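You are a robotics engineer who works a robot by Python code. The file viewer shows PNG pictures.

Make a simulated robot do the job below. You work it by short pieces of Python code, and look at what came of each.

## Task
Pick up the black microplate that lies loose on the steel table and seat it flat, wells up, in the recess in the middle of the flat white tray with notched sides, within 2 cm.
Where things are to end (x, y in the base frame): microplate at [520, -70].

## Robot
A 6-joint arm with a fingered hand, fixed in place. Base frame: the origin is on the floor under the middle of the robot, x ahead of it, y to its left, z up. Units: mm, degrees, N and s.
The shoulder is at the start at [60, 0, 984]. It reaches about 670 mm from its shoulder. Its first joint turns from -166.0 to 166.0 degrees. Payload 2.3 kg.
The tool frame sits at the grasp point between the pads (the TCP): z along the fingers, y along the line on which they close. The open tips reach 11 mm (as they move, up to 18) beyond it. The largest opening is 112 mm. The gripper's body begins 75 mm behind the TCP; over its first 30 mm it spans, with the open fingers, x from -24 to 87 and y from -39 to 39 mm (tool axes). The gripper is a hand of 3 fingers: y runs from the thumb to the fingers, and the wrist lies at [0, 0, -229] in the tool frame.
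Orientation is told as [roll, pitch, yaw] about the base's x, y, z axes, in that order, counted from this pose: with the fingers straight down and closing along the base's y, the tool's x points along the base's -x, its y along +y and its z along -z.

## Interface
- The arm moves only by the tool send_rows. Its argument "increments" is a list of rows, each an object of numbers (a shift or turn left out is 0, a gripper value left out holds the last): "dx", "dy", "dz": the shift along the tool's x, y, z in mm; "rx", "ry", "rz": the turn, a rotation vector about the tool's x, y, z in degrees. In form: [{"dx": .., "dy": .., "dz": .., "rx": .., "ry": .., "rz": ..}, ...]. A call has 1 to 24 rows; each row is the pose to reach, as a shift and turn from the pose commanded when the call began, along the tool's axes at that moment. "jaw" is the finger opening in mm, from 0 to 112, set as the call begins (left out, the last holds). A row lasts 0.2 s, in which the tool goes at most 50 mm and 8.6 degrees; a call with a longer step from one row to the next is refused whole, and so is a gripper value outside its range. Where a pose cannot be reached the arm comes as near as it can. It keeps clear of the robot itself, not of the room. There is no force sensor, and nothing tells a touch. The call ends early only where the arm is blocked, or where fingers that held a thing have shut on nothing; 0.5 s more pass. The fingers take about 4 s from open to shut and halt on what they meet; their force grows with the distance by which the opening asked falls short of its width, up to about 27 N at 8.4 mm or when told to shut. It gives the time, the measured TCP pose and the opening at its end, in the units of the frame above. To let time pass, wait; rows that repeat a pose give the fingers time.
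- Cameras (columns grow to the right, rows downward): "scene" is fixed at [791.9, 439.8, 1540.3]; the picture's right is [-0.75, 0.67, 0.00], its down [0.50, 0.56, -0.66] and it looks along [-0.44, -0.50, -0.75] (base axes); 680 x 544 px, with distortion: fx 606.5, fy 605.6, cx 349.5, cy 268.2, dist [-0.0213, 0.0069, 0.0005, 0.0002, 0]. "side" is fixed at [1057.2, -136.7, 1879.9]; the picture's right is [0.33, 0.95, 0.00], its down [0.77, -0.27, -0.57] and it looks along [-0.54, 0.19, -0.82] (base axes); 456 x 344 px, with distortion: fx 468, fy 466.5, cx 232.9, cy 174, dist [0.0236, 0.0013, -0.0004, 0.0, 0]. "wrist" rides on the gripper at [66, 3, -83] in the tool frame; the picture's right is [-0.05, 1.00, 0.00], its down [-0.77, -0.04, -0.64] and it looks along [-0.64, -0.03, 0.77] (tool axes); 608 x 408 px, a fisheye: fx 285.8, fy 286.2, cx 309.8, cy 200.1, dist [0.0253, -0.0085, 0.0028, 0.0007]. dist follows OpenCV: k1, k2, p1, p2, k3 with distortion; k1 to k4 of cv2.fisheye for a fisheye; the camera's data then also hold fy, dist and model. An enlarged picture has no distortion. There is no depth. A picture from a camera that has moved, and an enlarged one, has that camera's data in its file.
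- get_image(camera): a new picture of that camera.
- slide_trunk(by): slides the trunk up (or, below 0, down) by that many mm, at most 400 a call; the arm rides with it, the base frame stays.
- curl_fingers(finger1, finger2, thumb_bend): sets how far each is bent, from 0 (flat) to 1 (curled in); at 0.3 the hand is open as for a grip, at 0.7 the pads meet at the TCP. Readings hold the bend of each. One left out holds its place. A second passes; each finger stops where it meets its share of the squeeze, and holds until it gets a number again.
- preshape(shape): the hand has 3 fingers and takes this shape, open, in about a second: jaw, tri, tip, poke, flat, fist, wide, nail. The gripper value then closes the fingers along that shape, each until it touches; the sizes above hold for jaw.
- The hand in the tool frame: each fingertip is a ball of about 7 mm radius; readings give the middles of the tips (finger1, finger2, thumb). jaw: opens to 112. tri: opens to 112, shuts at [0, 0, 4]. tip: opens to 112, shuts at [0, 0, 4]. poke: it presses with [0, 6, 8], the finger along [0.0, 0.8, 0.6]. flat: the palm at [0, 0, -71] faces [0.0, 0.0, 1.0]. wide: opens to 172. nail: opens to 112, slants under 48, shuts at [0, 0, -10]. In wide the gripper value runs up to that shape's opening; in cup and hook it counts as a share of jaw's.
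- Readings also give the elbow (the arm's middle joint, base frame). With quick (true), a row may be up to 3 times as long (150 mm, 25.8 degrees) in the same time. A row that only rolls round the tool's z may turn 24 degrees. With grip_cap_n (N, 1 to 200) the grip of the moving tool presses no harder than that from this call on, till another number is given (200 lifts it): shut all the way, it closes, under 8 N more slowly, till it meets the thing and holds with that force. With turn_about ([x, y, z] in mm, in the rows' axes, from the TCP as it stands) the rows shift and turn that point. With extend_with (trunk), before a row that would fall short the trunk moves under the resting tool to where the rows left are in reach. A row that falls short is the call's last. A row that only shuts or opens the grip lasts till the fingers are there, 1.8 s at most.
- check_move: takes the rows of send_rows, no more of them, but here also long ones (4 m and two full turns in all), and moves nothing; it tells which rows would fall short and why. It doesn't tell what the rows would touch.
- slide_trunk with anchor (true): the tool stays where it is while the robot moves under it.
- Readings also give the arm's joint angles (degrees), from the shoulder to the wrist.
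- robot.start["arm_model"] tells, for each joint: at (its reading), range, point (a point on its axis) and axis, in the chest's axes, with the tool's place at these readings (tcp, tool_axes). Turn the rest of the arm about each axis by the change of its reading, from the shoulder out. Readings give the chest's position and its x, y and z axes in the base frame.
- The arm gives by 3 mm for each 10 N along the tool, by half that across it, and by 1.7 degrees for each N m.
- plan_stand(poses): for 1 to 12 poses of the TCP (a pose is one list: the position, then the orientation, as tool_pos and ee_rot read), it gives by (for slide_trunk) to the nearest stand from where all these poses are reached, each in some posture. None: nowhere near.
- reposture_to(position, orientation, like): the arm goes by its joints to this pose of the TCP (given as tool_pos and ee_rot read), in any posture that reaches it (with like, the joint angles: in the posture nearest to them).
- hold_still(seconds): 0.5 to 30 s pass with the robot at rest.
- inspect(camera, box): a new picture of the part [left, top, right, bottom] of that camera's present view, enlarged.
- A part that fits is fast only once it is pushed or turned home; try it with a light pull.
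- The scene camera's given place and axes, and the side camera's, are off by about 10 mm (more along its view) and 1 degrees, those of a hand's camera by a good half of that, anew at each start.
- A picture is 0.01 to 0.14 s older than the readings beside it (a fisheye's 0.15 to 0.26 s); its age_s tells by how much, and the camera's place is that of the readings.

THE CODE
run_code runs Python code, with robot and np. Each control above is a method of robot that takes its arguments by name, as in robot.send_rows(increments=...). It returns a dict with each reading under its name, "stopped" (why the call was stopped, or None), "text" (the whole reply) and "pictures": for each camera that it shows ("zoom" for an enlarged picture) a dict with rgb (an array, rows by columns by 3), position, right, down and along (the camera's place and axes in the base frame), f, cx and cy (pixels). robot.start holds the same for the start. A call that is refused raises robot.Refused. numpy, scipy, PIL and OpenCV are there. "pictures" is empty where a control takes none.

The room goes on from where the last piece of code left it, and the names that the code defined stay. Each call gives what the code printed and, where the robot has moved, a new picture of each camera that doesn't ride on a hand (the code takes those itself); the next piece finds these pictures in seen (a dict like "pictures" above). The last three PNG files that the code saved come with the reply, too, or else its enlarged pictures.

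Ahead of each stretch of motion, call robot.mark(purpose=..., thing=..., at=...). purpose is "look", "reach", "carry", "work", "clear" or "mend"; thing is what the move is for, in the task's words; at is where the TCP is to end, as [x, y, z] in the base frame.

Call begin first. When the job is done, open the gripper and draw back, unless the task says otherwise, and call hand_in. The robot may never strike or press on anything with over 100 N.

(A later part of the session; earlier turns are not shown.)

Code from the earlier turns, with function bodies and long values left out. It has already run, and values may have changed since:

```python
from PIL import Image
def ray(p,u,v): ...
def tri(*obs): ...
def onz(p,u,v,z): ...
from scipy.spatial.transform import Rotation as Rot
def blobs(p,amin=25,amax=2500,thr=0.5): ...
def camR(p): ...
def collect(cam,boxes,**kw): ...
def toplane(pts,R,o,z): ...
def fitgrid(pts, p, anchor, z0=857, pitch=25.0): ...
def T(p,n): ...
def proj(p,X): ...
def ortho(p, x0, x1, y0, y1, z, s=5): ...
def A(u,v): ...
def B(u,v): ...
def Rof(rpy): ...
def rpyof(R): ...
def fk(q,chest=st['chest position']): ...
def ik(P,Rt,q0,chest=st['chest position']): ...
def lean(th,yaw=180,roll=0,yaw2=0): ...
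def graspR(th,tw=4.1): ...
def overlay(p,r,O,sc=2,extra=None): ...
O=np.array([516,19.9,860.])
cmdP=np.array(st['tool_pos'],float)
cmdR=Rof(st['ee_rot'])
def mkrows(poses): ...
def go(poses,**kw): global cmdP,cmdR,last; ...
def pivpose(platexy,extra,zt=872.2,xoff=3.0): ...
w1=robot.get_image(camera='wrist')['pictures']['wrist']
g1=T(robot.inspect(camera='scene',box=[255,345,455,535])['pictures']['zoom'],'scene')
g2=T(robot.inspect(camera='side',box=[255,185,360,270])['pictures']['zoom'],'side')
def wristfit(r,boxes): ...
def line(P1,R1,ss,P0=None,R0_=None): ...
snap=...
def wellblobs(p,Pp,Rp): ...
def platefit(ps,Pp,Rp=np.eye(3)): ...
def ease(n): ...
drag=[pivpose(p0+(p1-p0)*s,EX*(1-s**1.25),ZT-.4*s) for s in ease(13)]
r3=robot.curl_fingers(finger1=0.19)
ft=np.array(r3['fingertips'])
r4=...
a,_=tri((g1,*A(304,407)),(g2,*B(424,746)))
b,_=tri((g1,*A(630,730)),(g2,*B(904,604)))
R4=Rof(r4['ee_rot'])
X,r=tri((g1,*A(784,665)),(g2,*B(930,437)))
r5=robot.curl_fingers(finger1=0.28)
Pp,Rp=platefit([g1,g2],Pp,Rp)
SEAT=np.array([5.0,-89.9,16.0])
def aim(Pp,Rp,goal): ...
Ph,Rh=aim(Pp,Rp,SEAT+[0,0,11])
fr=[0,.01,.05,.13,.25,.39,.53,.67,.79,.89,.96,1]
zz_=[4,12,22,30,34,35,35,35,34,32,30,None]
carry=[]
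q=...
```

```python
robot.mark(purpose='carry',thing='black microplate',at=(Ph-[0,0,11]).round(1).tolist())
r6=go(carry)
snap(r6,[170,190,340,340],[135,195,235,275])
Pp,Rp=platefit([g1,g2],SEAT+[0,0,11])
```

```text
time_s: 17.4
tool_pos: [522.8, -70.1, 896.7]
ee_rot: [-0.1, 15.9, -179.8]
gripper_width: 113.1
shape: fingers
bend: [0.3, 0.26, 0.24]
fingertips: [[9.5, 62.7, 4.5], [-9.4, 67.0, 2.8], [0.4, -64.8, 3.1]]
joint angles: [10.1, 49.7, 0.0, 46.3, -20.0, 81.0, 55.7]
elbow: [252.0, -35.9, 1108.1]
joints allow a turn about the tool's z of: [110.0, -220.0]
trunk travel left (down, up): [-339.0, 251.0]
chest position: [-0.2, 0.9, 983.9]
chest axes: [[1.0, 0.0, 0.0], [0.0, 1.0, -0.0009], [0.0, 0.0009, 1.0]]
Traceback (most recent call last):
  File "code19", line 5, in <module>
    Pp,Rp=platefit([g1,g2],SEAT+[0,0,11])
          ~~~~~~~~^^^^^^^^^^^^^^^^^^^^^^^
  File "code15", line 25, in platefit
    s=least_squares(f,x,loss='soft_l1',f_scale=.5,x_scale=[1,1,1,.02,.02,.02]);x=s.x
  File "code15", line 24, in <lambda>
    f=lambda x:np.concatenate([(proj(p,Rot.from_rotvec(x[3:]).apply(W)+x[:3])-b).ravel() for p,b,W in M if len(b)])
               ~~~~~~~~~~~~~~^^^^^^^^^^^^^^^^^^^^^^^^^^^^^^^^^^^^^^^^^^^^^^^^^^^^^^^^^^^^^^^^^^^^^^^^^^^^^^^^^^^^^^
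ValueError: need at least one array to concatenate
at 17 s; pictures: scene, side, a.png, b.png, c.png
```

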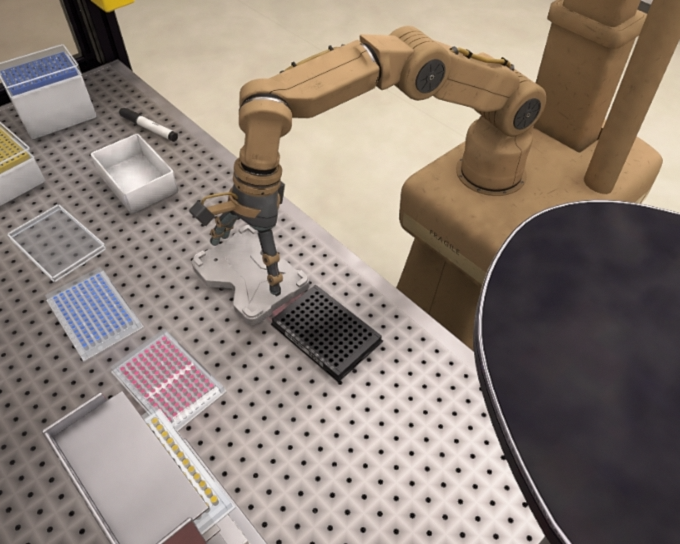

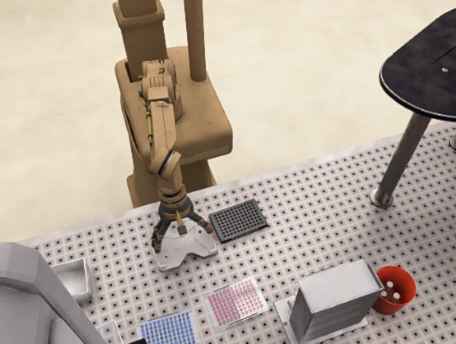

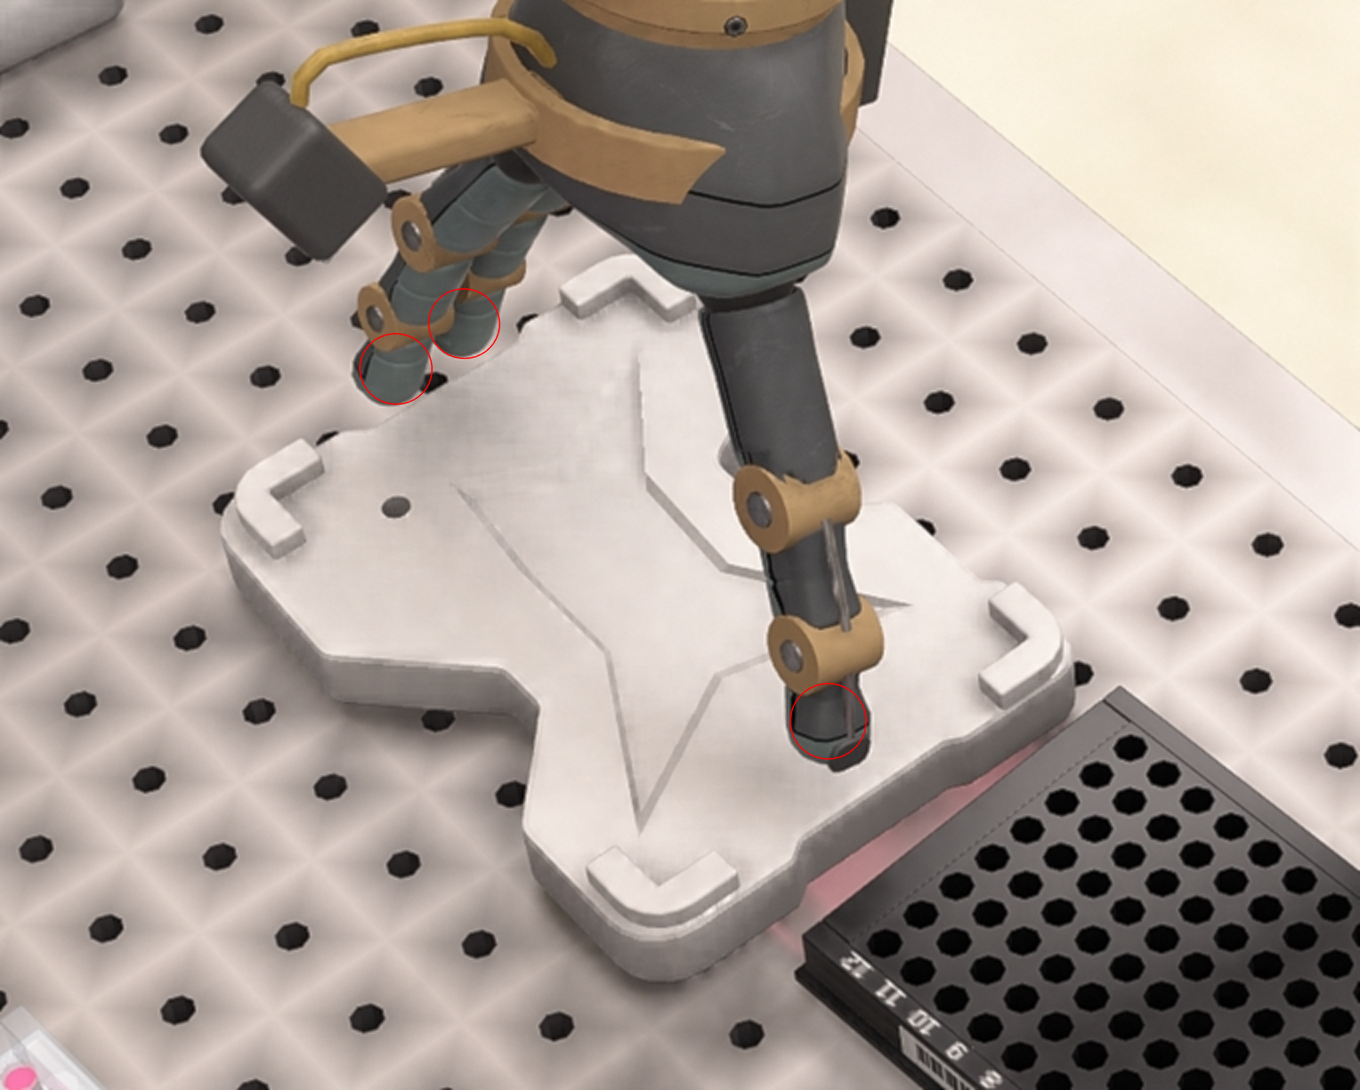

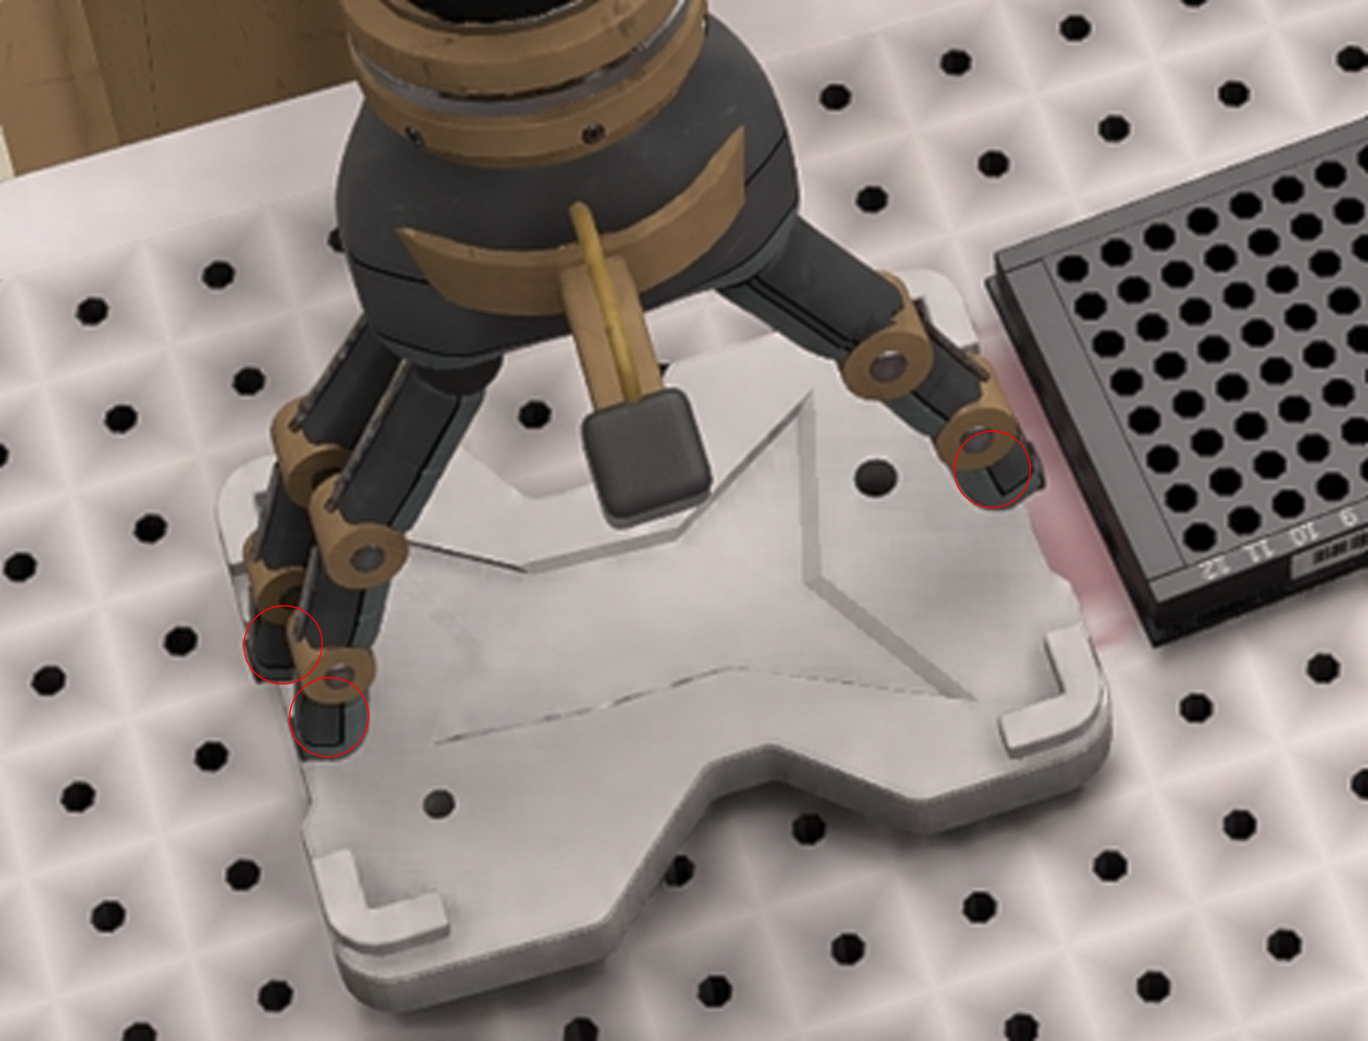

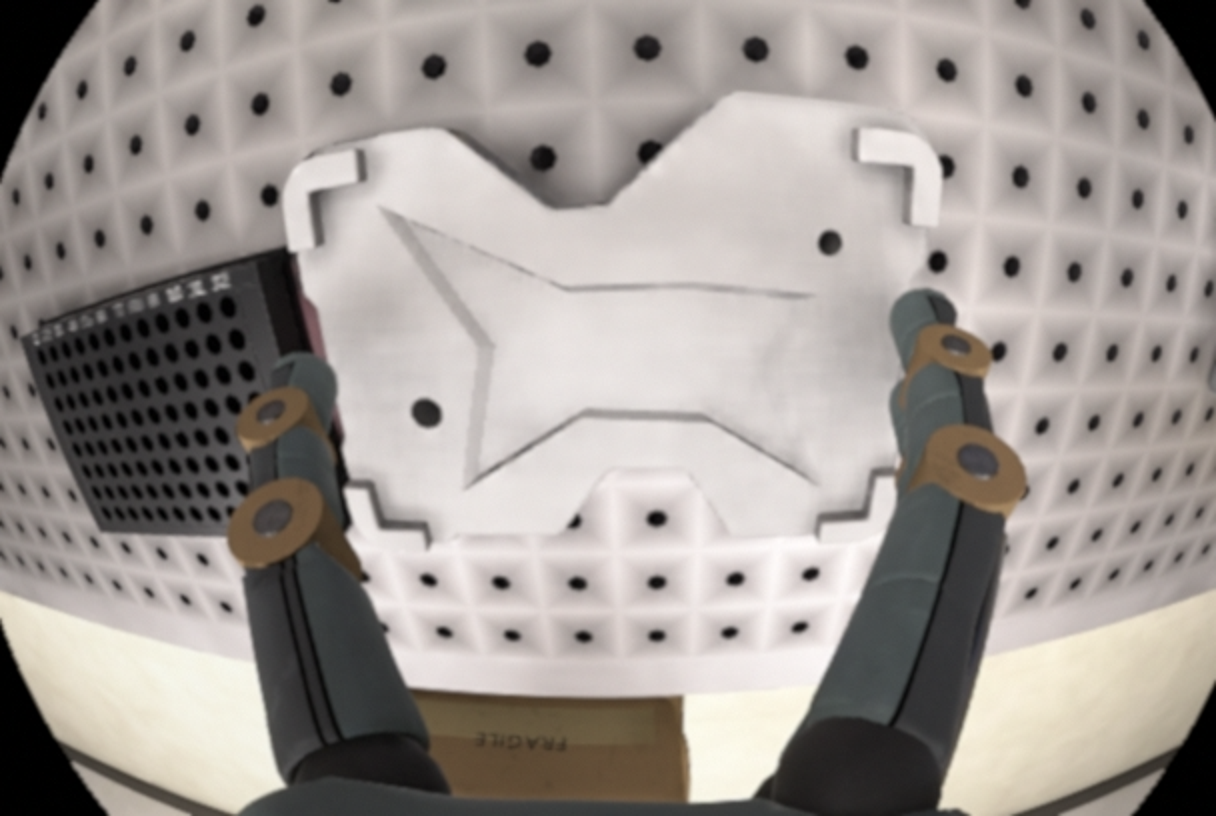

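```python
for a,b in [((659,886),(1060,703)),((268,490),(366,908))]: print('bracket',tri((g1,*A(*a)),(g2,*B(*b))))
print('hole',tri((g1,*A(396,507)),(g2,*B(439,804))))
a,_=tri((g1,*A(884,943)),(g2,*B(1199,537)));b,_=tri((g1,*A(1130,747)),(g2,*B(1072,268)));print(a,b)
yaw=np.arctan2((a-b)[1],(a-b)[0]);Rp=Rot.from_euler('z',yaw).as_matrix()
snap(r6,[250,265,400,395],[195,190,280,255])
Pp,Rp=platefit([g1,g2],(a+b)/2+Rp@[0,49.5,-14.35],Rp)
print([(Pp+Rp@[x,-63.9,0]).round(1) for x in (-42.7,42.7)])
h3=robot.inspect(camera='wrist',box=[105,165,205,265])['pictures']['zoom'];Image.fromarray(h3['rgb']).save('c.png')
```

```text
bracket (array([ 48.7, -26. ,  17.9]), [0.7, 0.7])
bracket (array([  48.6, -155.4,   20.1]), [0.2, 0.2])
hole (array([  31., -138.,   16.]), [0.0, 0.0])
[23.8  9.6 14.4] [-39.1   5.   14.5]
plate bottom centre (table) [-11.19  56.82   0.01] rot [ 0.05 -0.01  4.12] n [(89, 89), (96, 96)] rms px 0.08
[array([-49.2, -10. ,  -0.1]), array([36. , -3.8, -0. ])]
at 17 s; pictures: a.png, b.png, c.png
```

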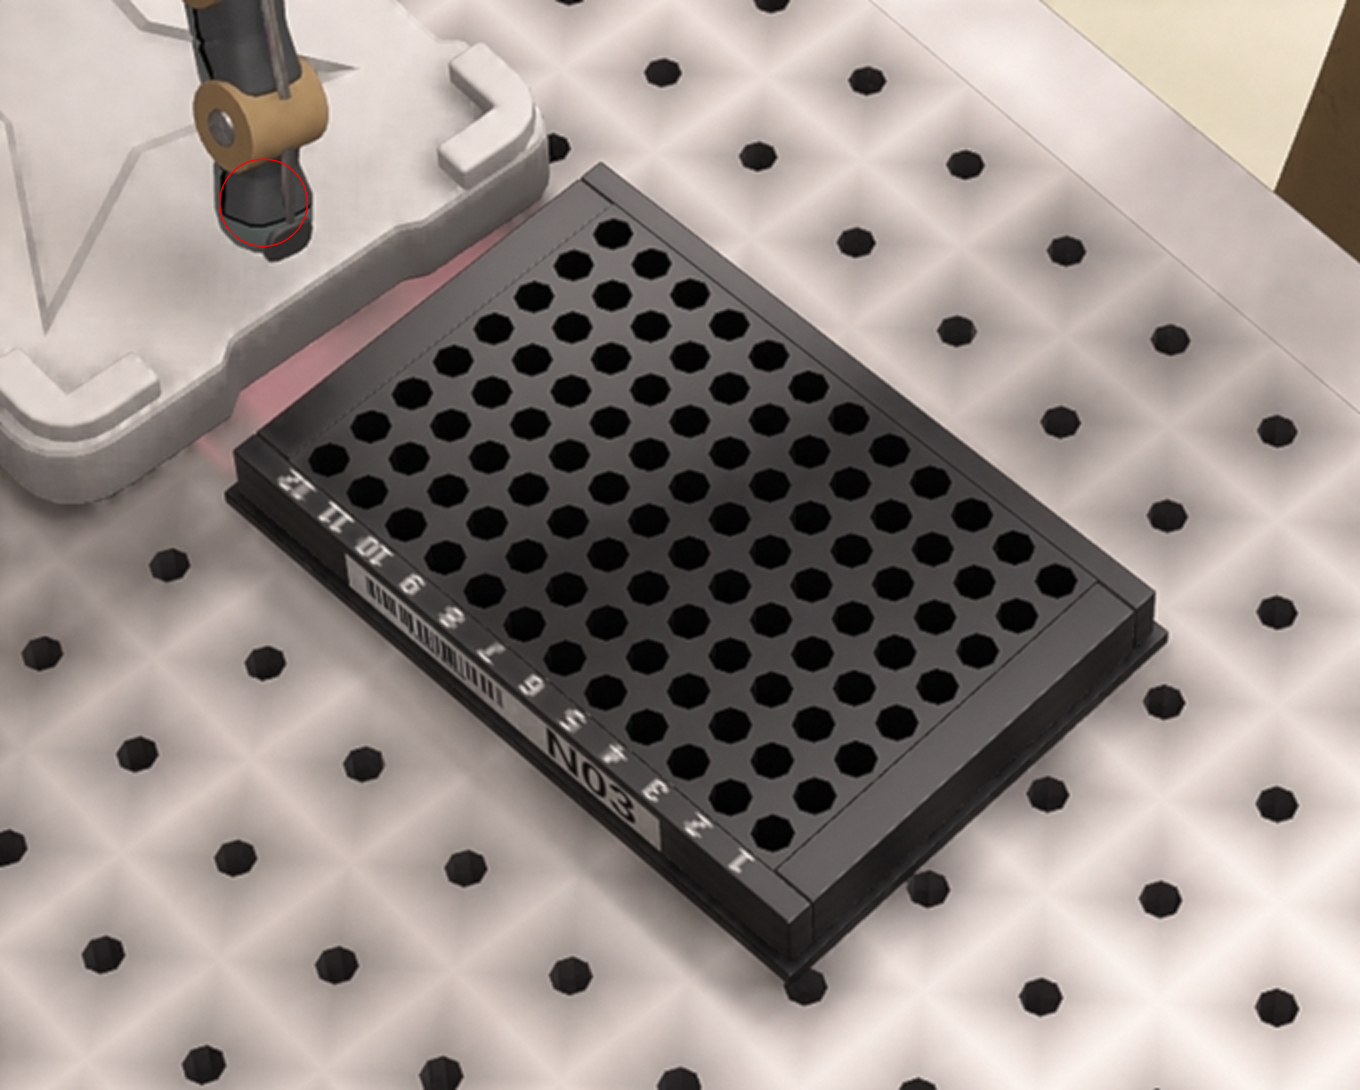

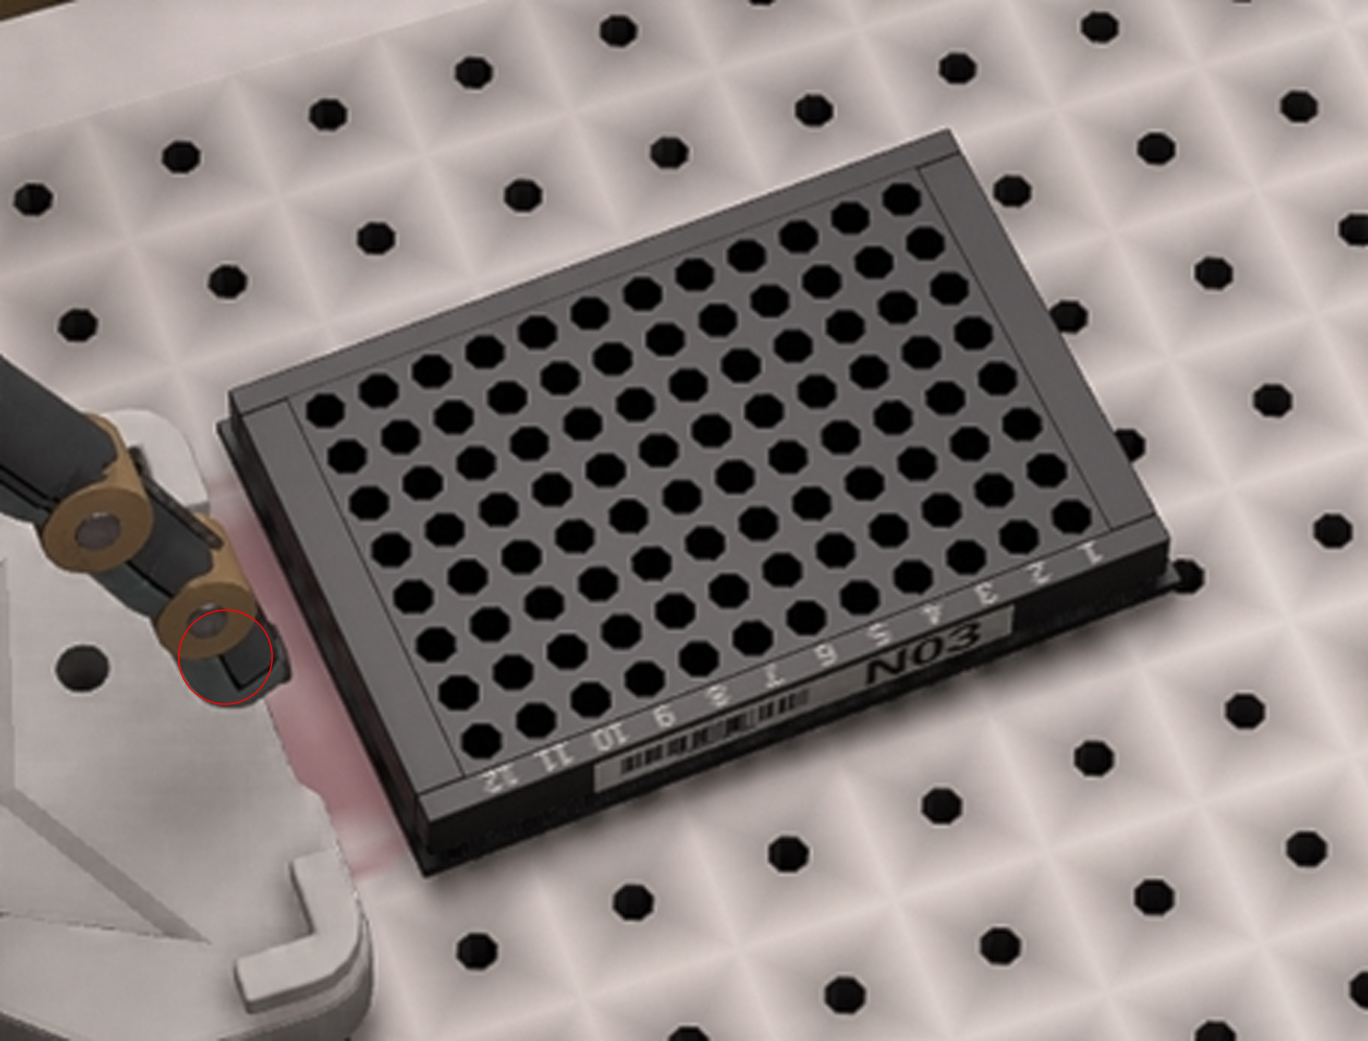

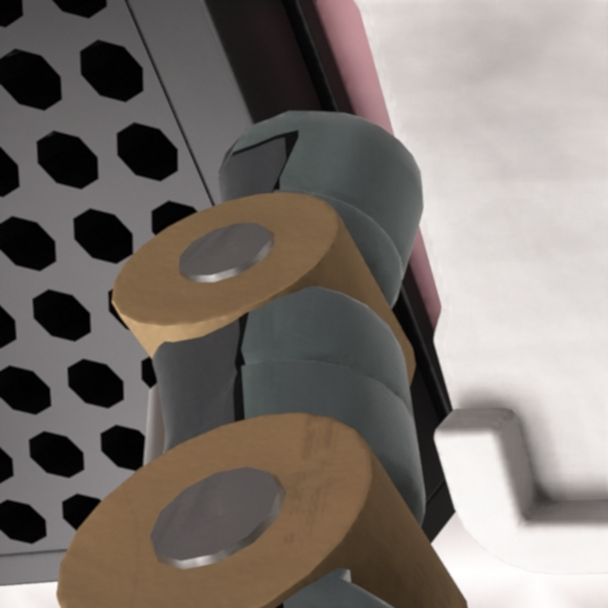

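```python
def sideR(tilt,yaw): return Rot.from_euler('z',yaw,degrees=True).as_matrix()@Rot.from_euler('y',-tilt,degrees=True).as_matrix()@Rof([0,0,-90])
pl=Pp+O;pyaw=4.12
ux=np.array([np.cos(np.radians(pyaw)),np.sin(np.radians(pyaw)),0])
Rg=sideR(2.3,pyaw);Pg=pl-7*ux+[0,0,9.8]-Rg@[0,0,9.5];print(Pg,rpyof(Rg))
print(robot.plan_stand(poses=[[*Pg,*rpyof(Rg)]])['text'])
for t in (4,5,5.5,6,6.5,7,8,9):
    R=sideR(t,0);P=SEAT+O+[0,0,13]-R@[0,0,9.5];W=P+R@[0,0,-229]
    print(t,np.hypot(W[0]-60,W[1]).round(1),W[2].round(),robot.plan_stand(poses=[[*P,*rpyof(R)],[*(P+[0,0,15]),*rpyof(R)],[*Pg,*rpyof(Rg)]])['text'],ik(P,R,[10,80,0,40,-20,100,-30],np.array(r6['chest position'])+[0,0,135]))
```

```text
[497.44337155  76.19007952 879.30337188] [  2.3    0.   -85.88]
by: None
4 449.8 1127.0 by: None (array([  8.89314312,  81.52936094,   0.        ,  15.55862412,
       -27.55409939,  93.76187982, -37.09288384]), np.float64(4.402445812389491))
5 445.7 1127.0 by: None (array([  8.9757025 ,  81.55221394,   0.        ,  15.55908815,
       -27.04462932,  92.9348901 , -36.86600092]), np.float64(1.1406732360087481))
5.5 443.7 1126.0 by: None (array([  9.01764997,  78.66945062,   0.        ,  21.59269933,
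       -25.1166897 ,  88.38938384, -35.14009166]), np.float64(6.751949931652642e-12))
6 441.7 1126.0 by: None (array([  9.05990055,  75.55859419,   0.        ,  28.11807258,
       -23.10105401,  83.41193504, -33.35339952]), np.float64(4.834395400754895e-13))
6.5 439.6 1126.0 by: None (array([  9.10245835,  73.59270268,   0.        ,  32.26620048,
       -21.75473542,  80.0463893 , -32.22873927]), np.float64(1.4832559461774392e-12))
7 437.6 1126.0 by: None (array([  9.14535522,  72.03348669,   0.        ,  35.57386233,
       -20.64420328,  77.25013272, -31.34456606]), np.float64(3.227261907445065e-13))
8 433.5 1125.0 by: None (array([  9.23219565,  69.52887711,   0.        ,  40.92965628,
       -18.77160346,  72.50805867, -29.94876128]), np.float64(2.1907689935608956e-13))
9 429.4 1125.0 by: None (array([  9.32045256,  67.49055436,   0.        ,  45.33929451,
       -17.15247961,  68.4008495 , -28.84605275]), np.float64(6.928125561463291e-13))
at 17 s; pictures: scene, side
```

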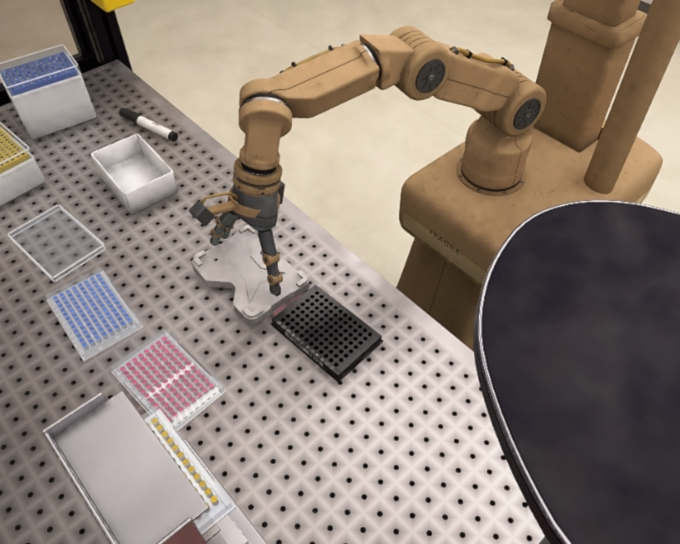

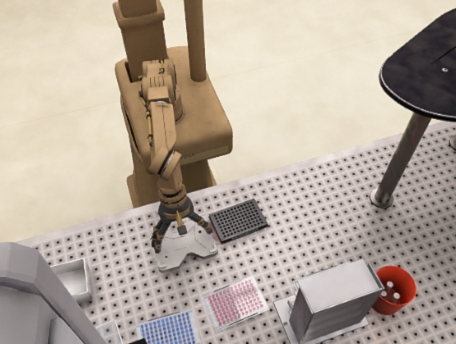

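```python
S=np.array(r6['chest position'])+[60.4,-1.4,0]
W=cmdP+cmdR@[0,0,-229];u=(W-S)/np.linalg.norm(W-S);d0=np.linalg.norm(W-S);print(d0)
for d in (434,437,440,442,443,444,446,450,455):
    print(d,robot.check_move(increments=mkrows([(cmdP+u*(d-d0),cmdR)]))['text'].split('\nfingertips')[0])
print(robot.check_move(increments=mkrows([(Pg,Rg)]))['text'])
for t in (6.5,8):
    R=sideR(t,0);P=SEAT+O+[0,0,13]-R@[0,0,9.5]
    print(t,robot.check_move(increments=mkrows([(P,R)]))['text'])
for b in (3,6,10,15,20,30):
    print(b,robot.plan_stand(poses=[[*(Pg-b*ux),*rpyof(Rg)]])['text'])
```

```text
427.35746179603973
434 every row is in reach
437 every row is in reach
440 every row is in reach
442 every row is in reach
443 every row is in reach
444 every row is in reach
446 every row is in reach
450 would fall short: row 1 (row 1: the arm is stretched; short by 7.0 mm and 0.0 degrees; the last pose is in reach with the trunk moved by 50.0 mm; with extend_with the robot looks for a place from which the rows are in reach)
455 would fall short: row 1 (row 1: the arm is stretched; short by 13.0 mm and 0.0 degrees; the last pose is in reach with the trunk moved by 50.0 mm; with extend_with the robot looks for a place from which the rows are in reach)
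would fall short: row 1 (row 1: the arm is stretched; short by 17.0 mm and 12.0 degrees; the last pose is in reach with the trunk moved by 50.0 mm; with extend_with the robot looks for a place from which the rows are in reach)
fingertips at the last pose, as now bent (base frame): [[560.0, 90.0, 878.0], [565.0, 70.0, 880.0], [433.0, 70.0, 874.0]]
6.5 would fall short: row 1 (row 1: the arm is stretched; short by 3.0 mm and 44.0 degrees; the last pose is in reach with the trunk moved by 100.0 mm; with extend_with the robot looks for a place from which the rows are in reach)
fingertips at the last pose, as now bent (base frame): [[583.0, -61.0, 902.0], [587.0, -81.0, 904.0], [456.0, -71.0, 888.0]]
8 would fall short: row 1 (row 1: the arm is stretched; short by 2.0 mm and 36.0 degrees; the last pose is in reach with the trunk moved by 50.0 mm; with extend_with the robot looks for a place from which the rows are in reach)
fingertips at the last pose, as now bent (base frame): [[583.0, -61.0, 903.0], [586.0, -81.0, 906.0], [456.0, -71.0, 886.0]]
3 by: None
6 by: None
10 by: None
15 by: 100.0
20 by: 100.0
30 by: 100.0
at 17 s; pictures: scene, side
```

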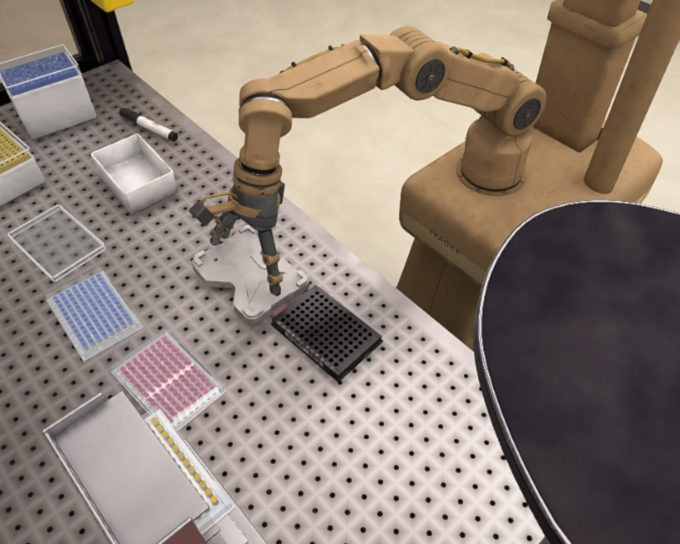

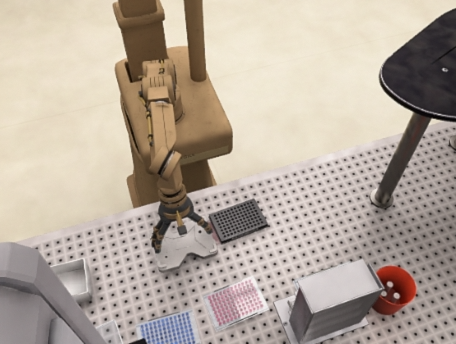

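```python
robot.mark(purpose='mend',thing='black microplate',at=Pg.round(1).tolist())
r7=robot.slide_trunk(by=130,anchor=True);print(r7['text'])
print(cmdP,rpyof(cmdR))
r7=robot.preshape(shape='jaw');print(r7['text'])
if np.linalg.norm(np.array(r7['tool_pos'])-cmdP)>3:
    cmdP=np.array(r7['tool_pos'],float);cmdR=Rof(r7['ee_rot'])
Pa=Pg+[0,0,1.5]
ss=ease(16)
poses=line(Pa+[0,0,22],Rg,ss)
for (P,R),s in zip(poses,ss): P[2]+=16*np.sin(np.pi*s**.7)
poses+=[(Pa+[0,0,h],Rg) for h in (14,7,2,0)]
print([round(min((P+R@np.array(t))[2] for t in r7['fingertips'])-867) for P,R in poses])
print(max(np.degrees(Rot.from_matrix(a[1].T@b[1]).magnitude()) for a,b in zip(poses,poses[1:])))
chk=robot.check_move(increments=mkrows(poses))['text'];print(chk)
```

```text
time_s: 20.0
tool_pos: [523.0, -70.3, 896.7]
ee_rot: [0.0, 15.9, -179.8]
gripper_width: 113.1
shape: fingers
bend: [0.3, 0.26, 0.24]
fingertips: [[9.5, 62.7, 4.5], [-9.4, 67.0, 2.8], [0.4, -64.8, 3.1]]
joint angles: [10.1, 59.7, 0.0, 62.5, -8.6, 49.2, 63.9]
elbow: [269.3, -36.6, 1205.2]
trunk travel left (down, up): [-469.0, 121.0]
chest position: [-0.3, 1.0, 1114.2]
chest axes: [[1.0, 0.0, 0.0], [0.0, 1.0, -0.0009], [0.0, 0.0009, 1.0]]
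[523.13810233 -67.88693139 897.05993686] [  -0.01642854   15.87855585 -179.6315288 ]
time_s: 20.9
tool_pos: [523.1, -70.3, 897.1]
ee_rot: [0.0, 16.0, -179.8]
gripper_width: 112.1
shape: jaw
bend: [0.3, 0.29, 0.3]
fingertips: [[9.5, 62.7, 4.5], [-9.1, 63.3, 3.2], [0.2, -63.8, 3.1]]
joint angles: [10.1, 59.6, 0.0, 62.5, -8.6, 49.2, 63.9]
elbow: [269.3, -36.6, 1205.2]
trunk travel left (down, up): [-469.0, 121.0]
chest position: [-0.3, 1.0, 1114.1]
chest axes: [[1.0, 0.0, 0.0], [0.0, 1.0, -0.0009], [0.0, 0.0009, 1.0]]
[30, 35, 37, 39, 40, 41, 41, 40, 39, 37, 36, 34, 33, 32, 31, 30, 22, 15, 10, 8]
7.358171882310419
every row is in reach
fingertips at the last pose, as now bent (base frame): [[560.0, 89.0, 879.0], [561.0, 69.0, 879.0], [434.0, 70.0, 875.0]]
at 21 s; pictures: scene, side
```

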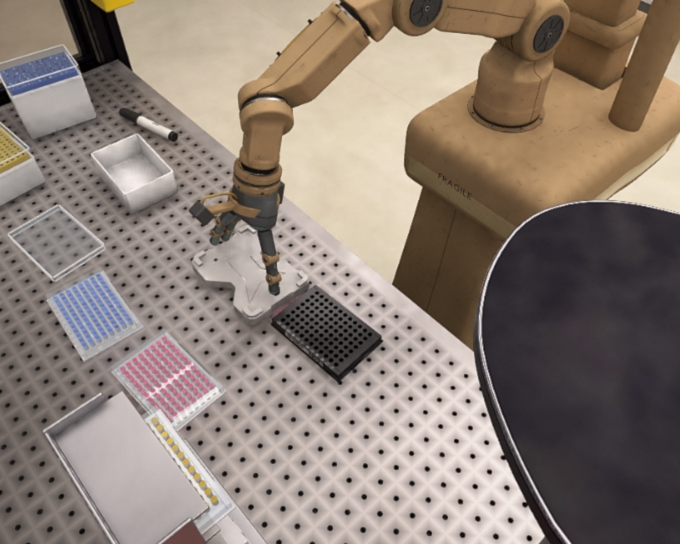

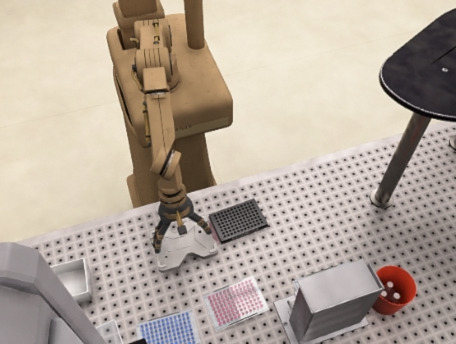

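```python
cmdP=cmdP+[0,-1.7,0]
poses=poses[:16]+[(Pg+[0,0,h],Rg) for h in (15,7.5,2.5,0)]
r8=go(poses)
snap(r8,[245,250,405,395],[190,180,285,260])
print(Pg)
```

```text
time_s: 25.4
tool_pos: [497.6, 76.8, 880.5]
ee_rot: [2.5, 0.1, -85.9]
gripper_width: 111.6
shape: jaw
bend: [0.3, 0.3, 0.3]
fingertips: [[9.5, 62.7, 4.5], [-9.3, 63.5, 5.0], [0.2, -63.8, 3.1]]
joint angles: [-9.8, 72.0, 0.0, 39.3, -22.2, 78.3, -16.4]
elbow: [282.1, 41.5, 1158.4]
joints allow a turn about the tool's z of: [190.0, -150.0]
trunk travel left (down, up): [-469.0, 121.0]
chest position: [0.5, 1.2, 1113.8]
chest axes: [[1.0, 0.0, -0.0001], [0.0, 1.0, -0.0014], [0.0001, 0.0014, 1.0]]
[497.44337155  76.19007952 879.30337188]
at 25 s; pictures: scene, side, a.png, b.png, c.png
```

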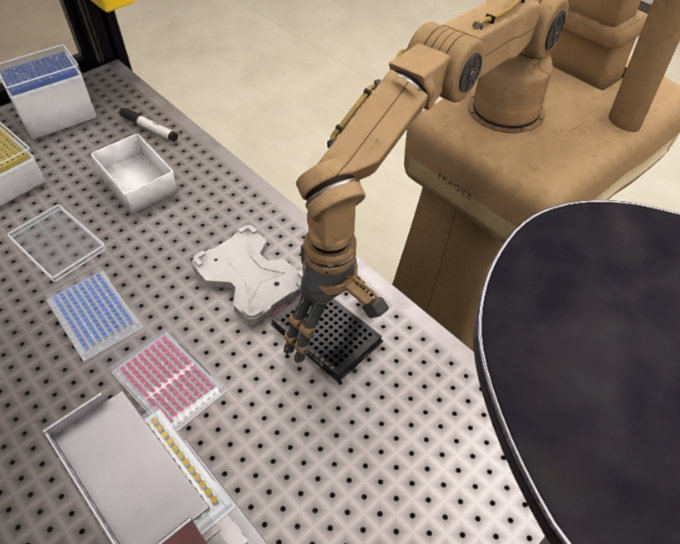

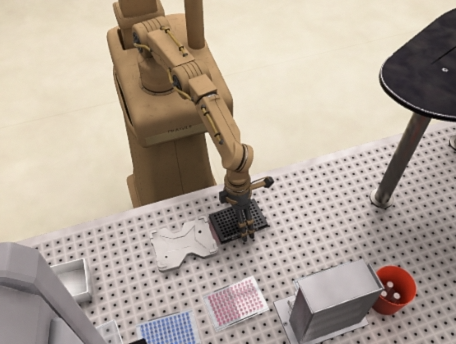

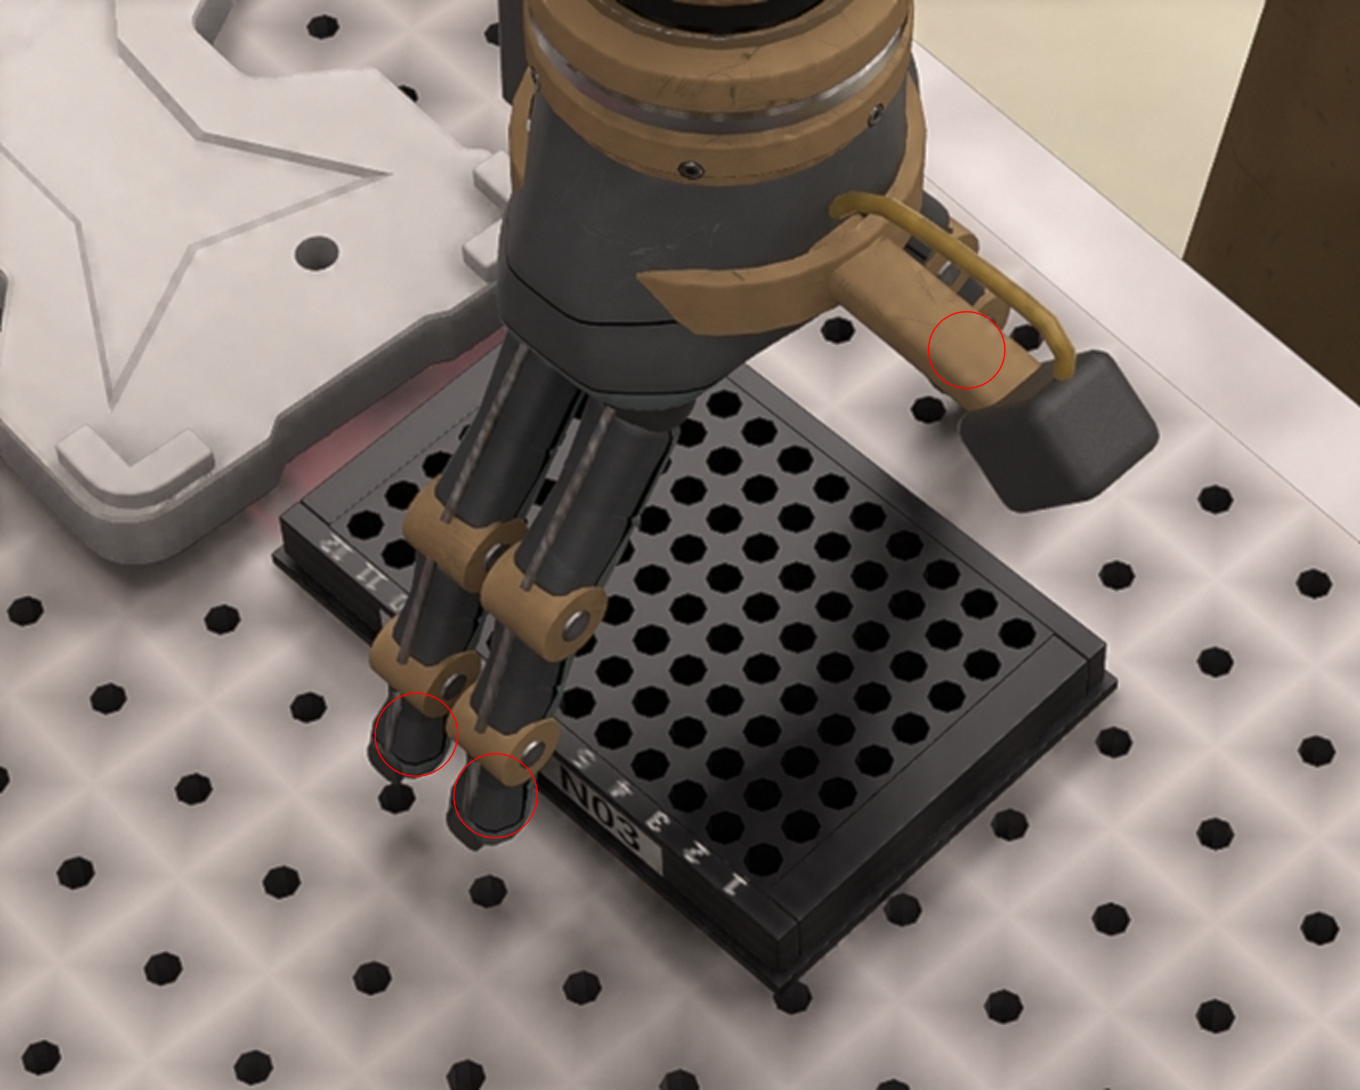

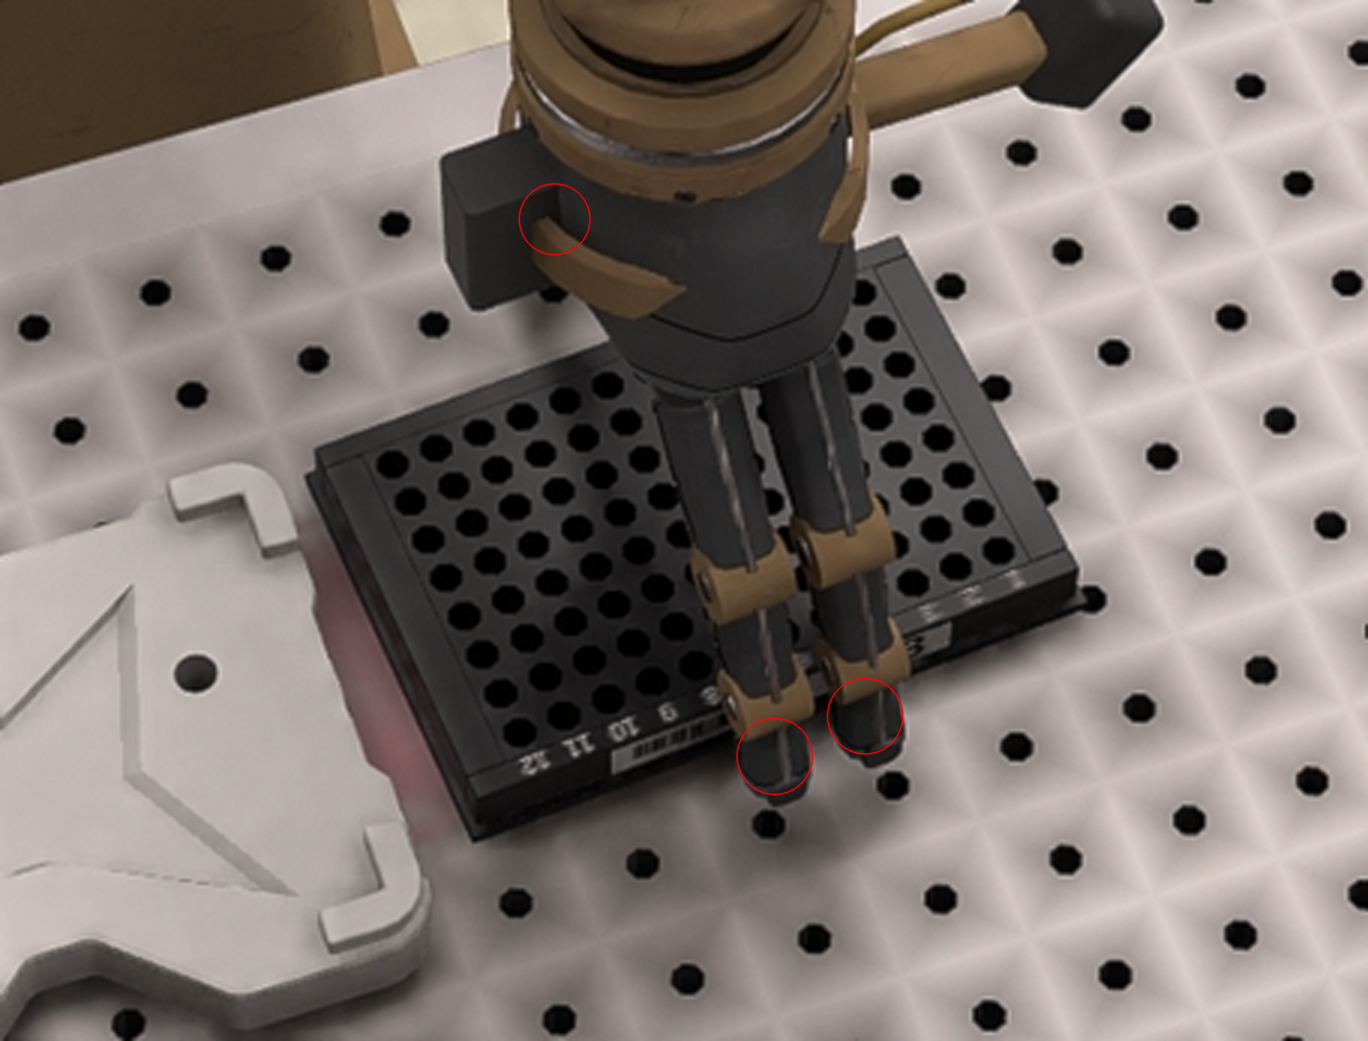

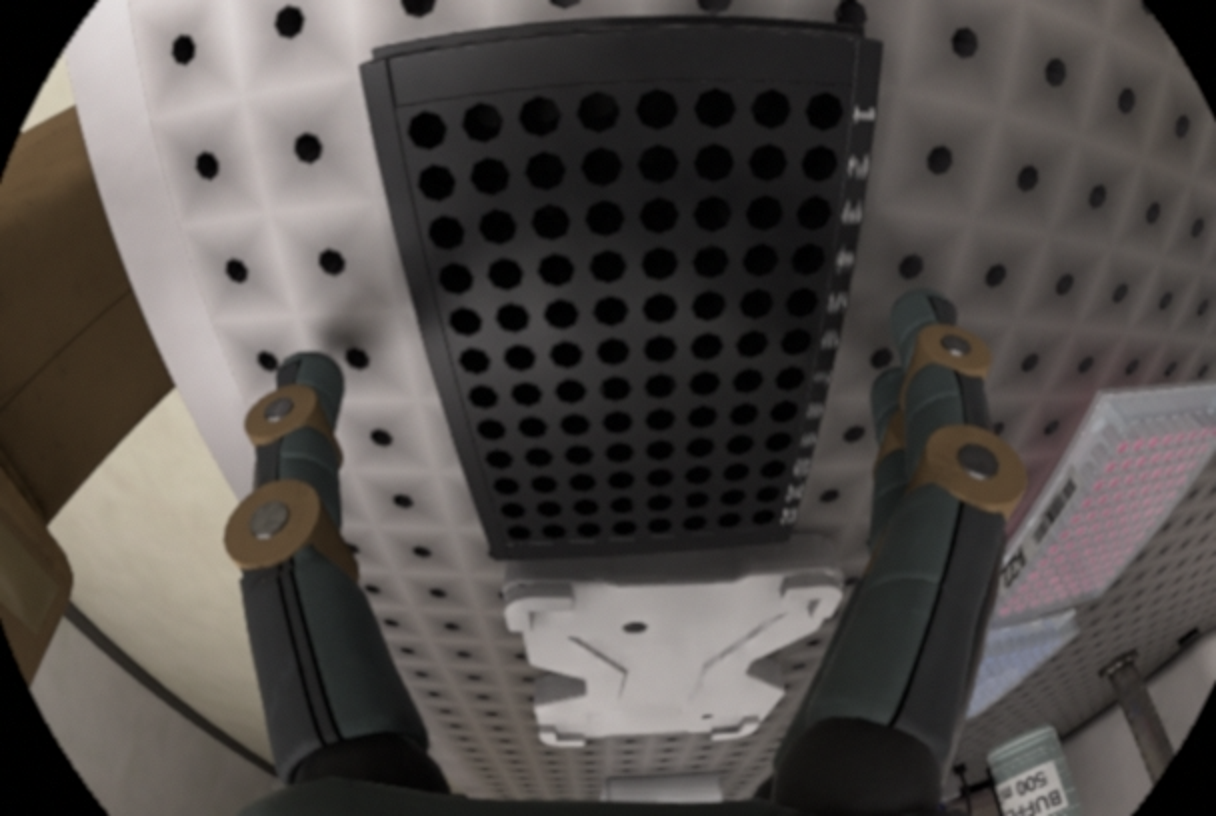

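```python
P=cmdP+3.5*ux+[0,0,-1.0]
r9=go(line(P,Rg,[.5,1]),jaw=90,grip_cap_n=14)
def tips(r): return (np.array(r['tool_pos'])+np.array(r['fingertips'])@Rof(r['ee_rot']).T-O).round(1)
print(tips(r9))
snap(r9,[245,250,405,395],[190,180,285,260])
Pp,Rp=platefit([g1,g2],Pp,Rp)
```

```text
time_s: 26.2
tool_pos: [501.5, 75.3, 878.0]
ee_rot: [2.5, 0.1, -85.9]
gripper_width: 96.5
shape: jaw
bend: [0.37, 0.37, 0.35]
fingertips: [[9.8, 51.6, 4.9], [-9.9, 53.0, 5.0], [0.3, -54.1, 3.5]]
joint angles: [-9.7, 74.0, 0.0, 35.3, -23.1, 80.7, -17.4]
elbow: [286.5, 37.7, 1148.8]
joints allow a turn about the tool's z of: [190.0, -150.0]
trunk travel left (down, up): [-469.0, 121.0]
chest position: [0.5, 1.2, 1113.8]
chest axes: [[1.0, 0.0, -0.0001], [0.0, 1.0, -0.0014], [0.0001, 0.0014, 1.0]]
[[ 36.4  68.9  15.4]
 [ 39.2  49.3  15.3]
 [-68.3  51.9  12.1]]
plate bottom centre (table) [-11.19  56.73   0.02] rot [-0.07 -0.    4.13] n [(61, 68), (58, 65)] rms px 0.12
at 26 s; pictures: scene, side, a.png, b.png, c.png
```

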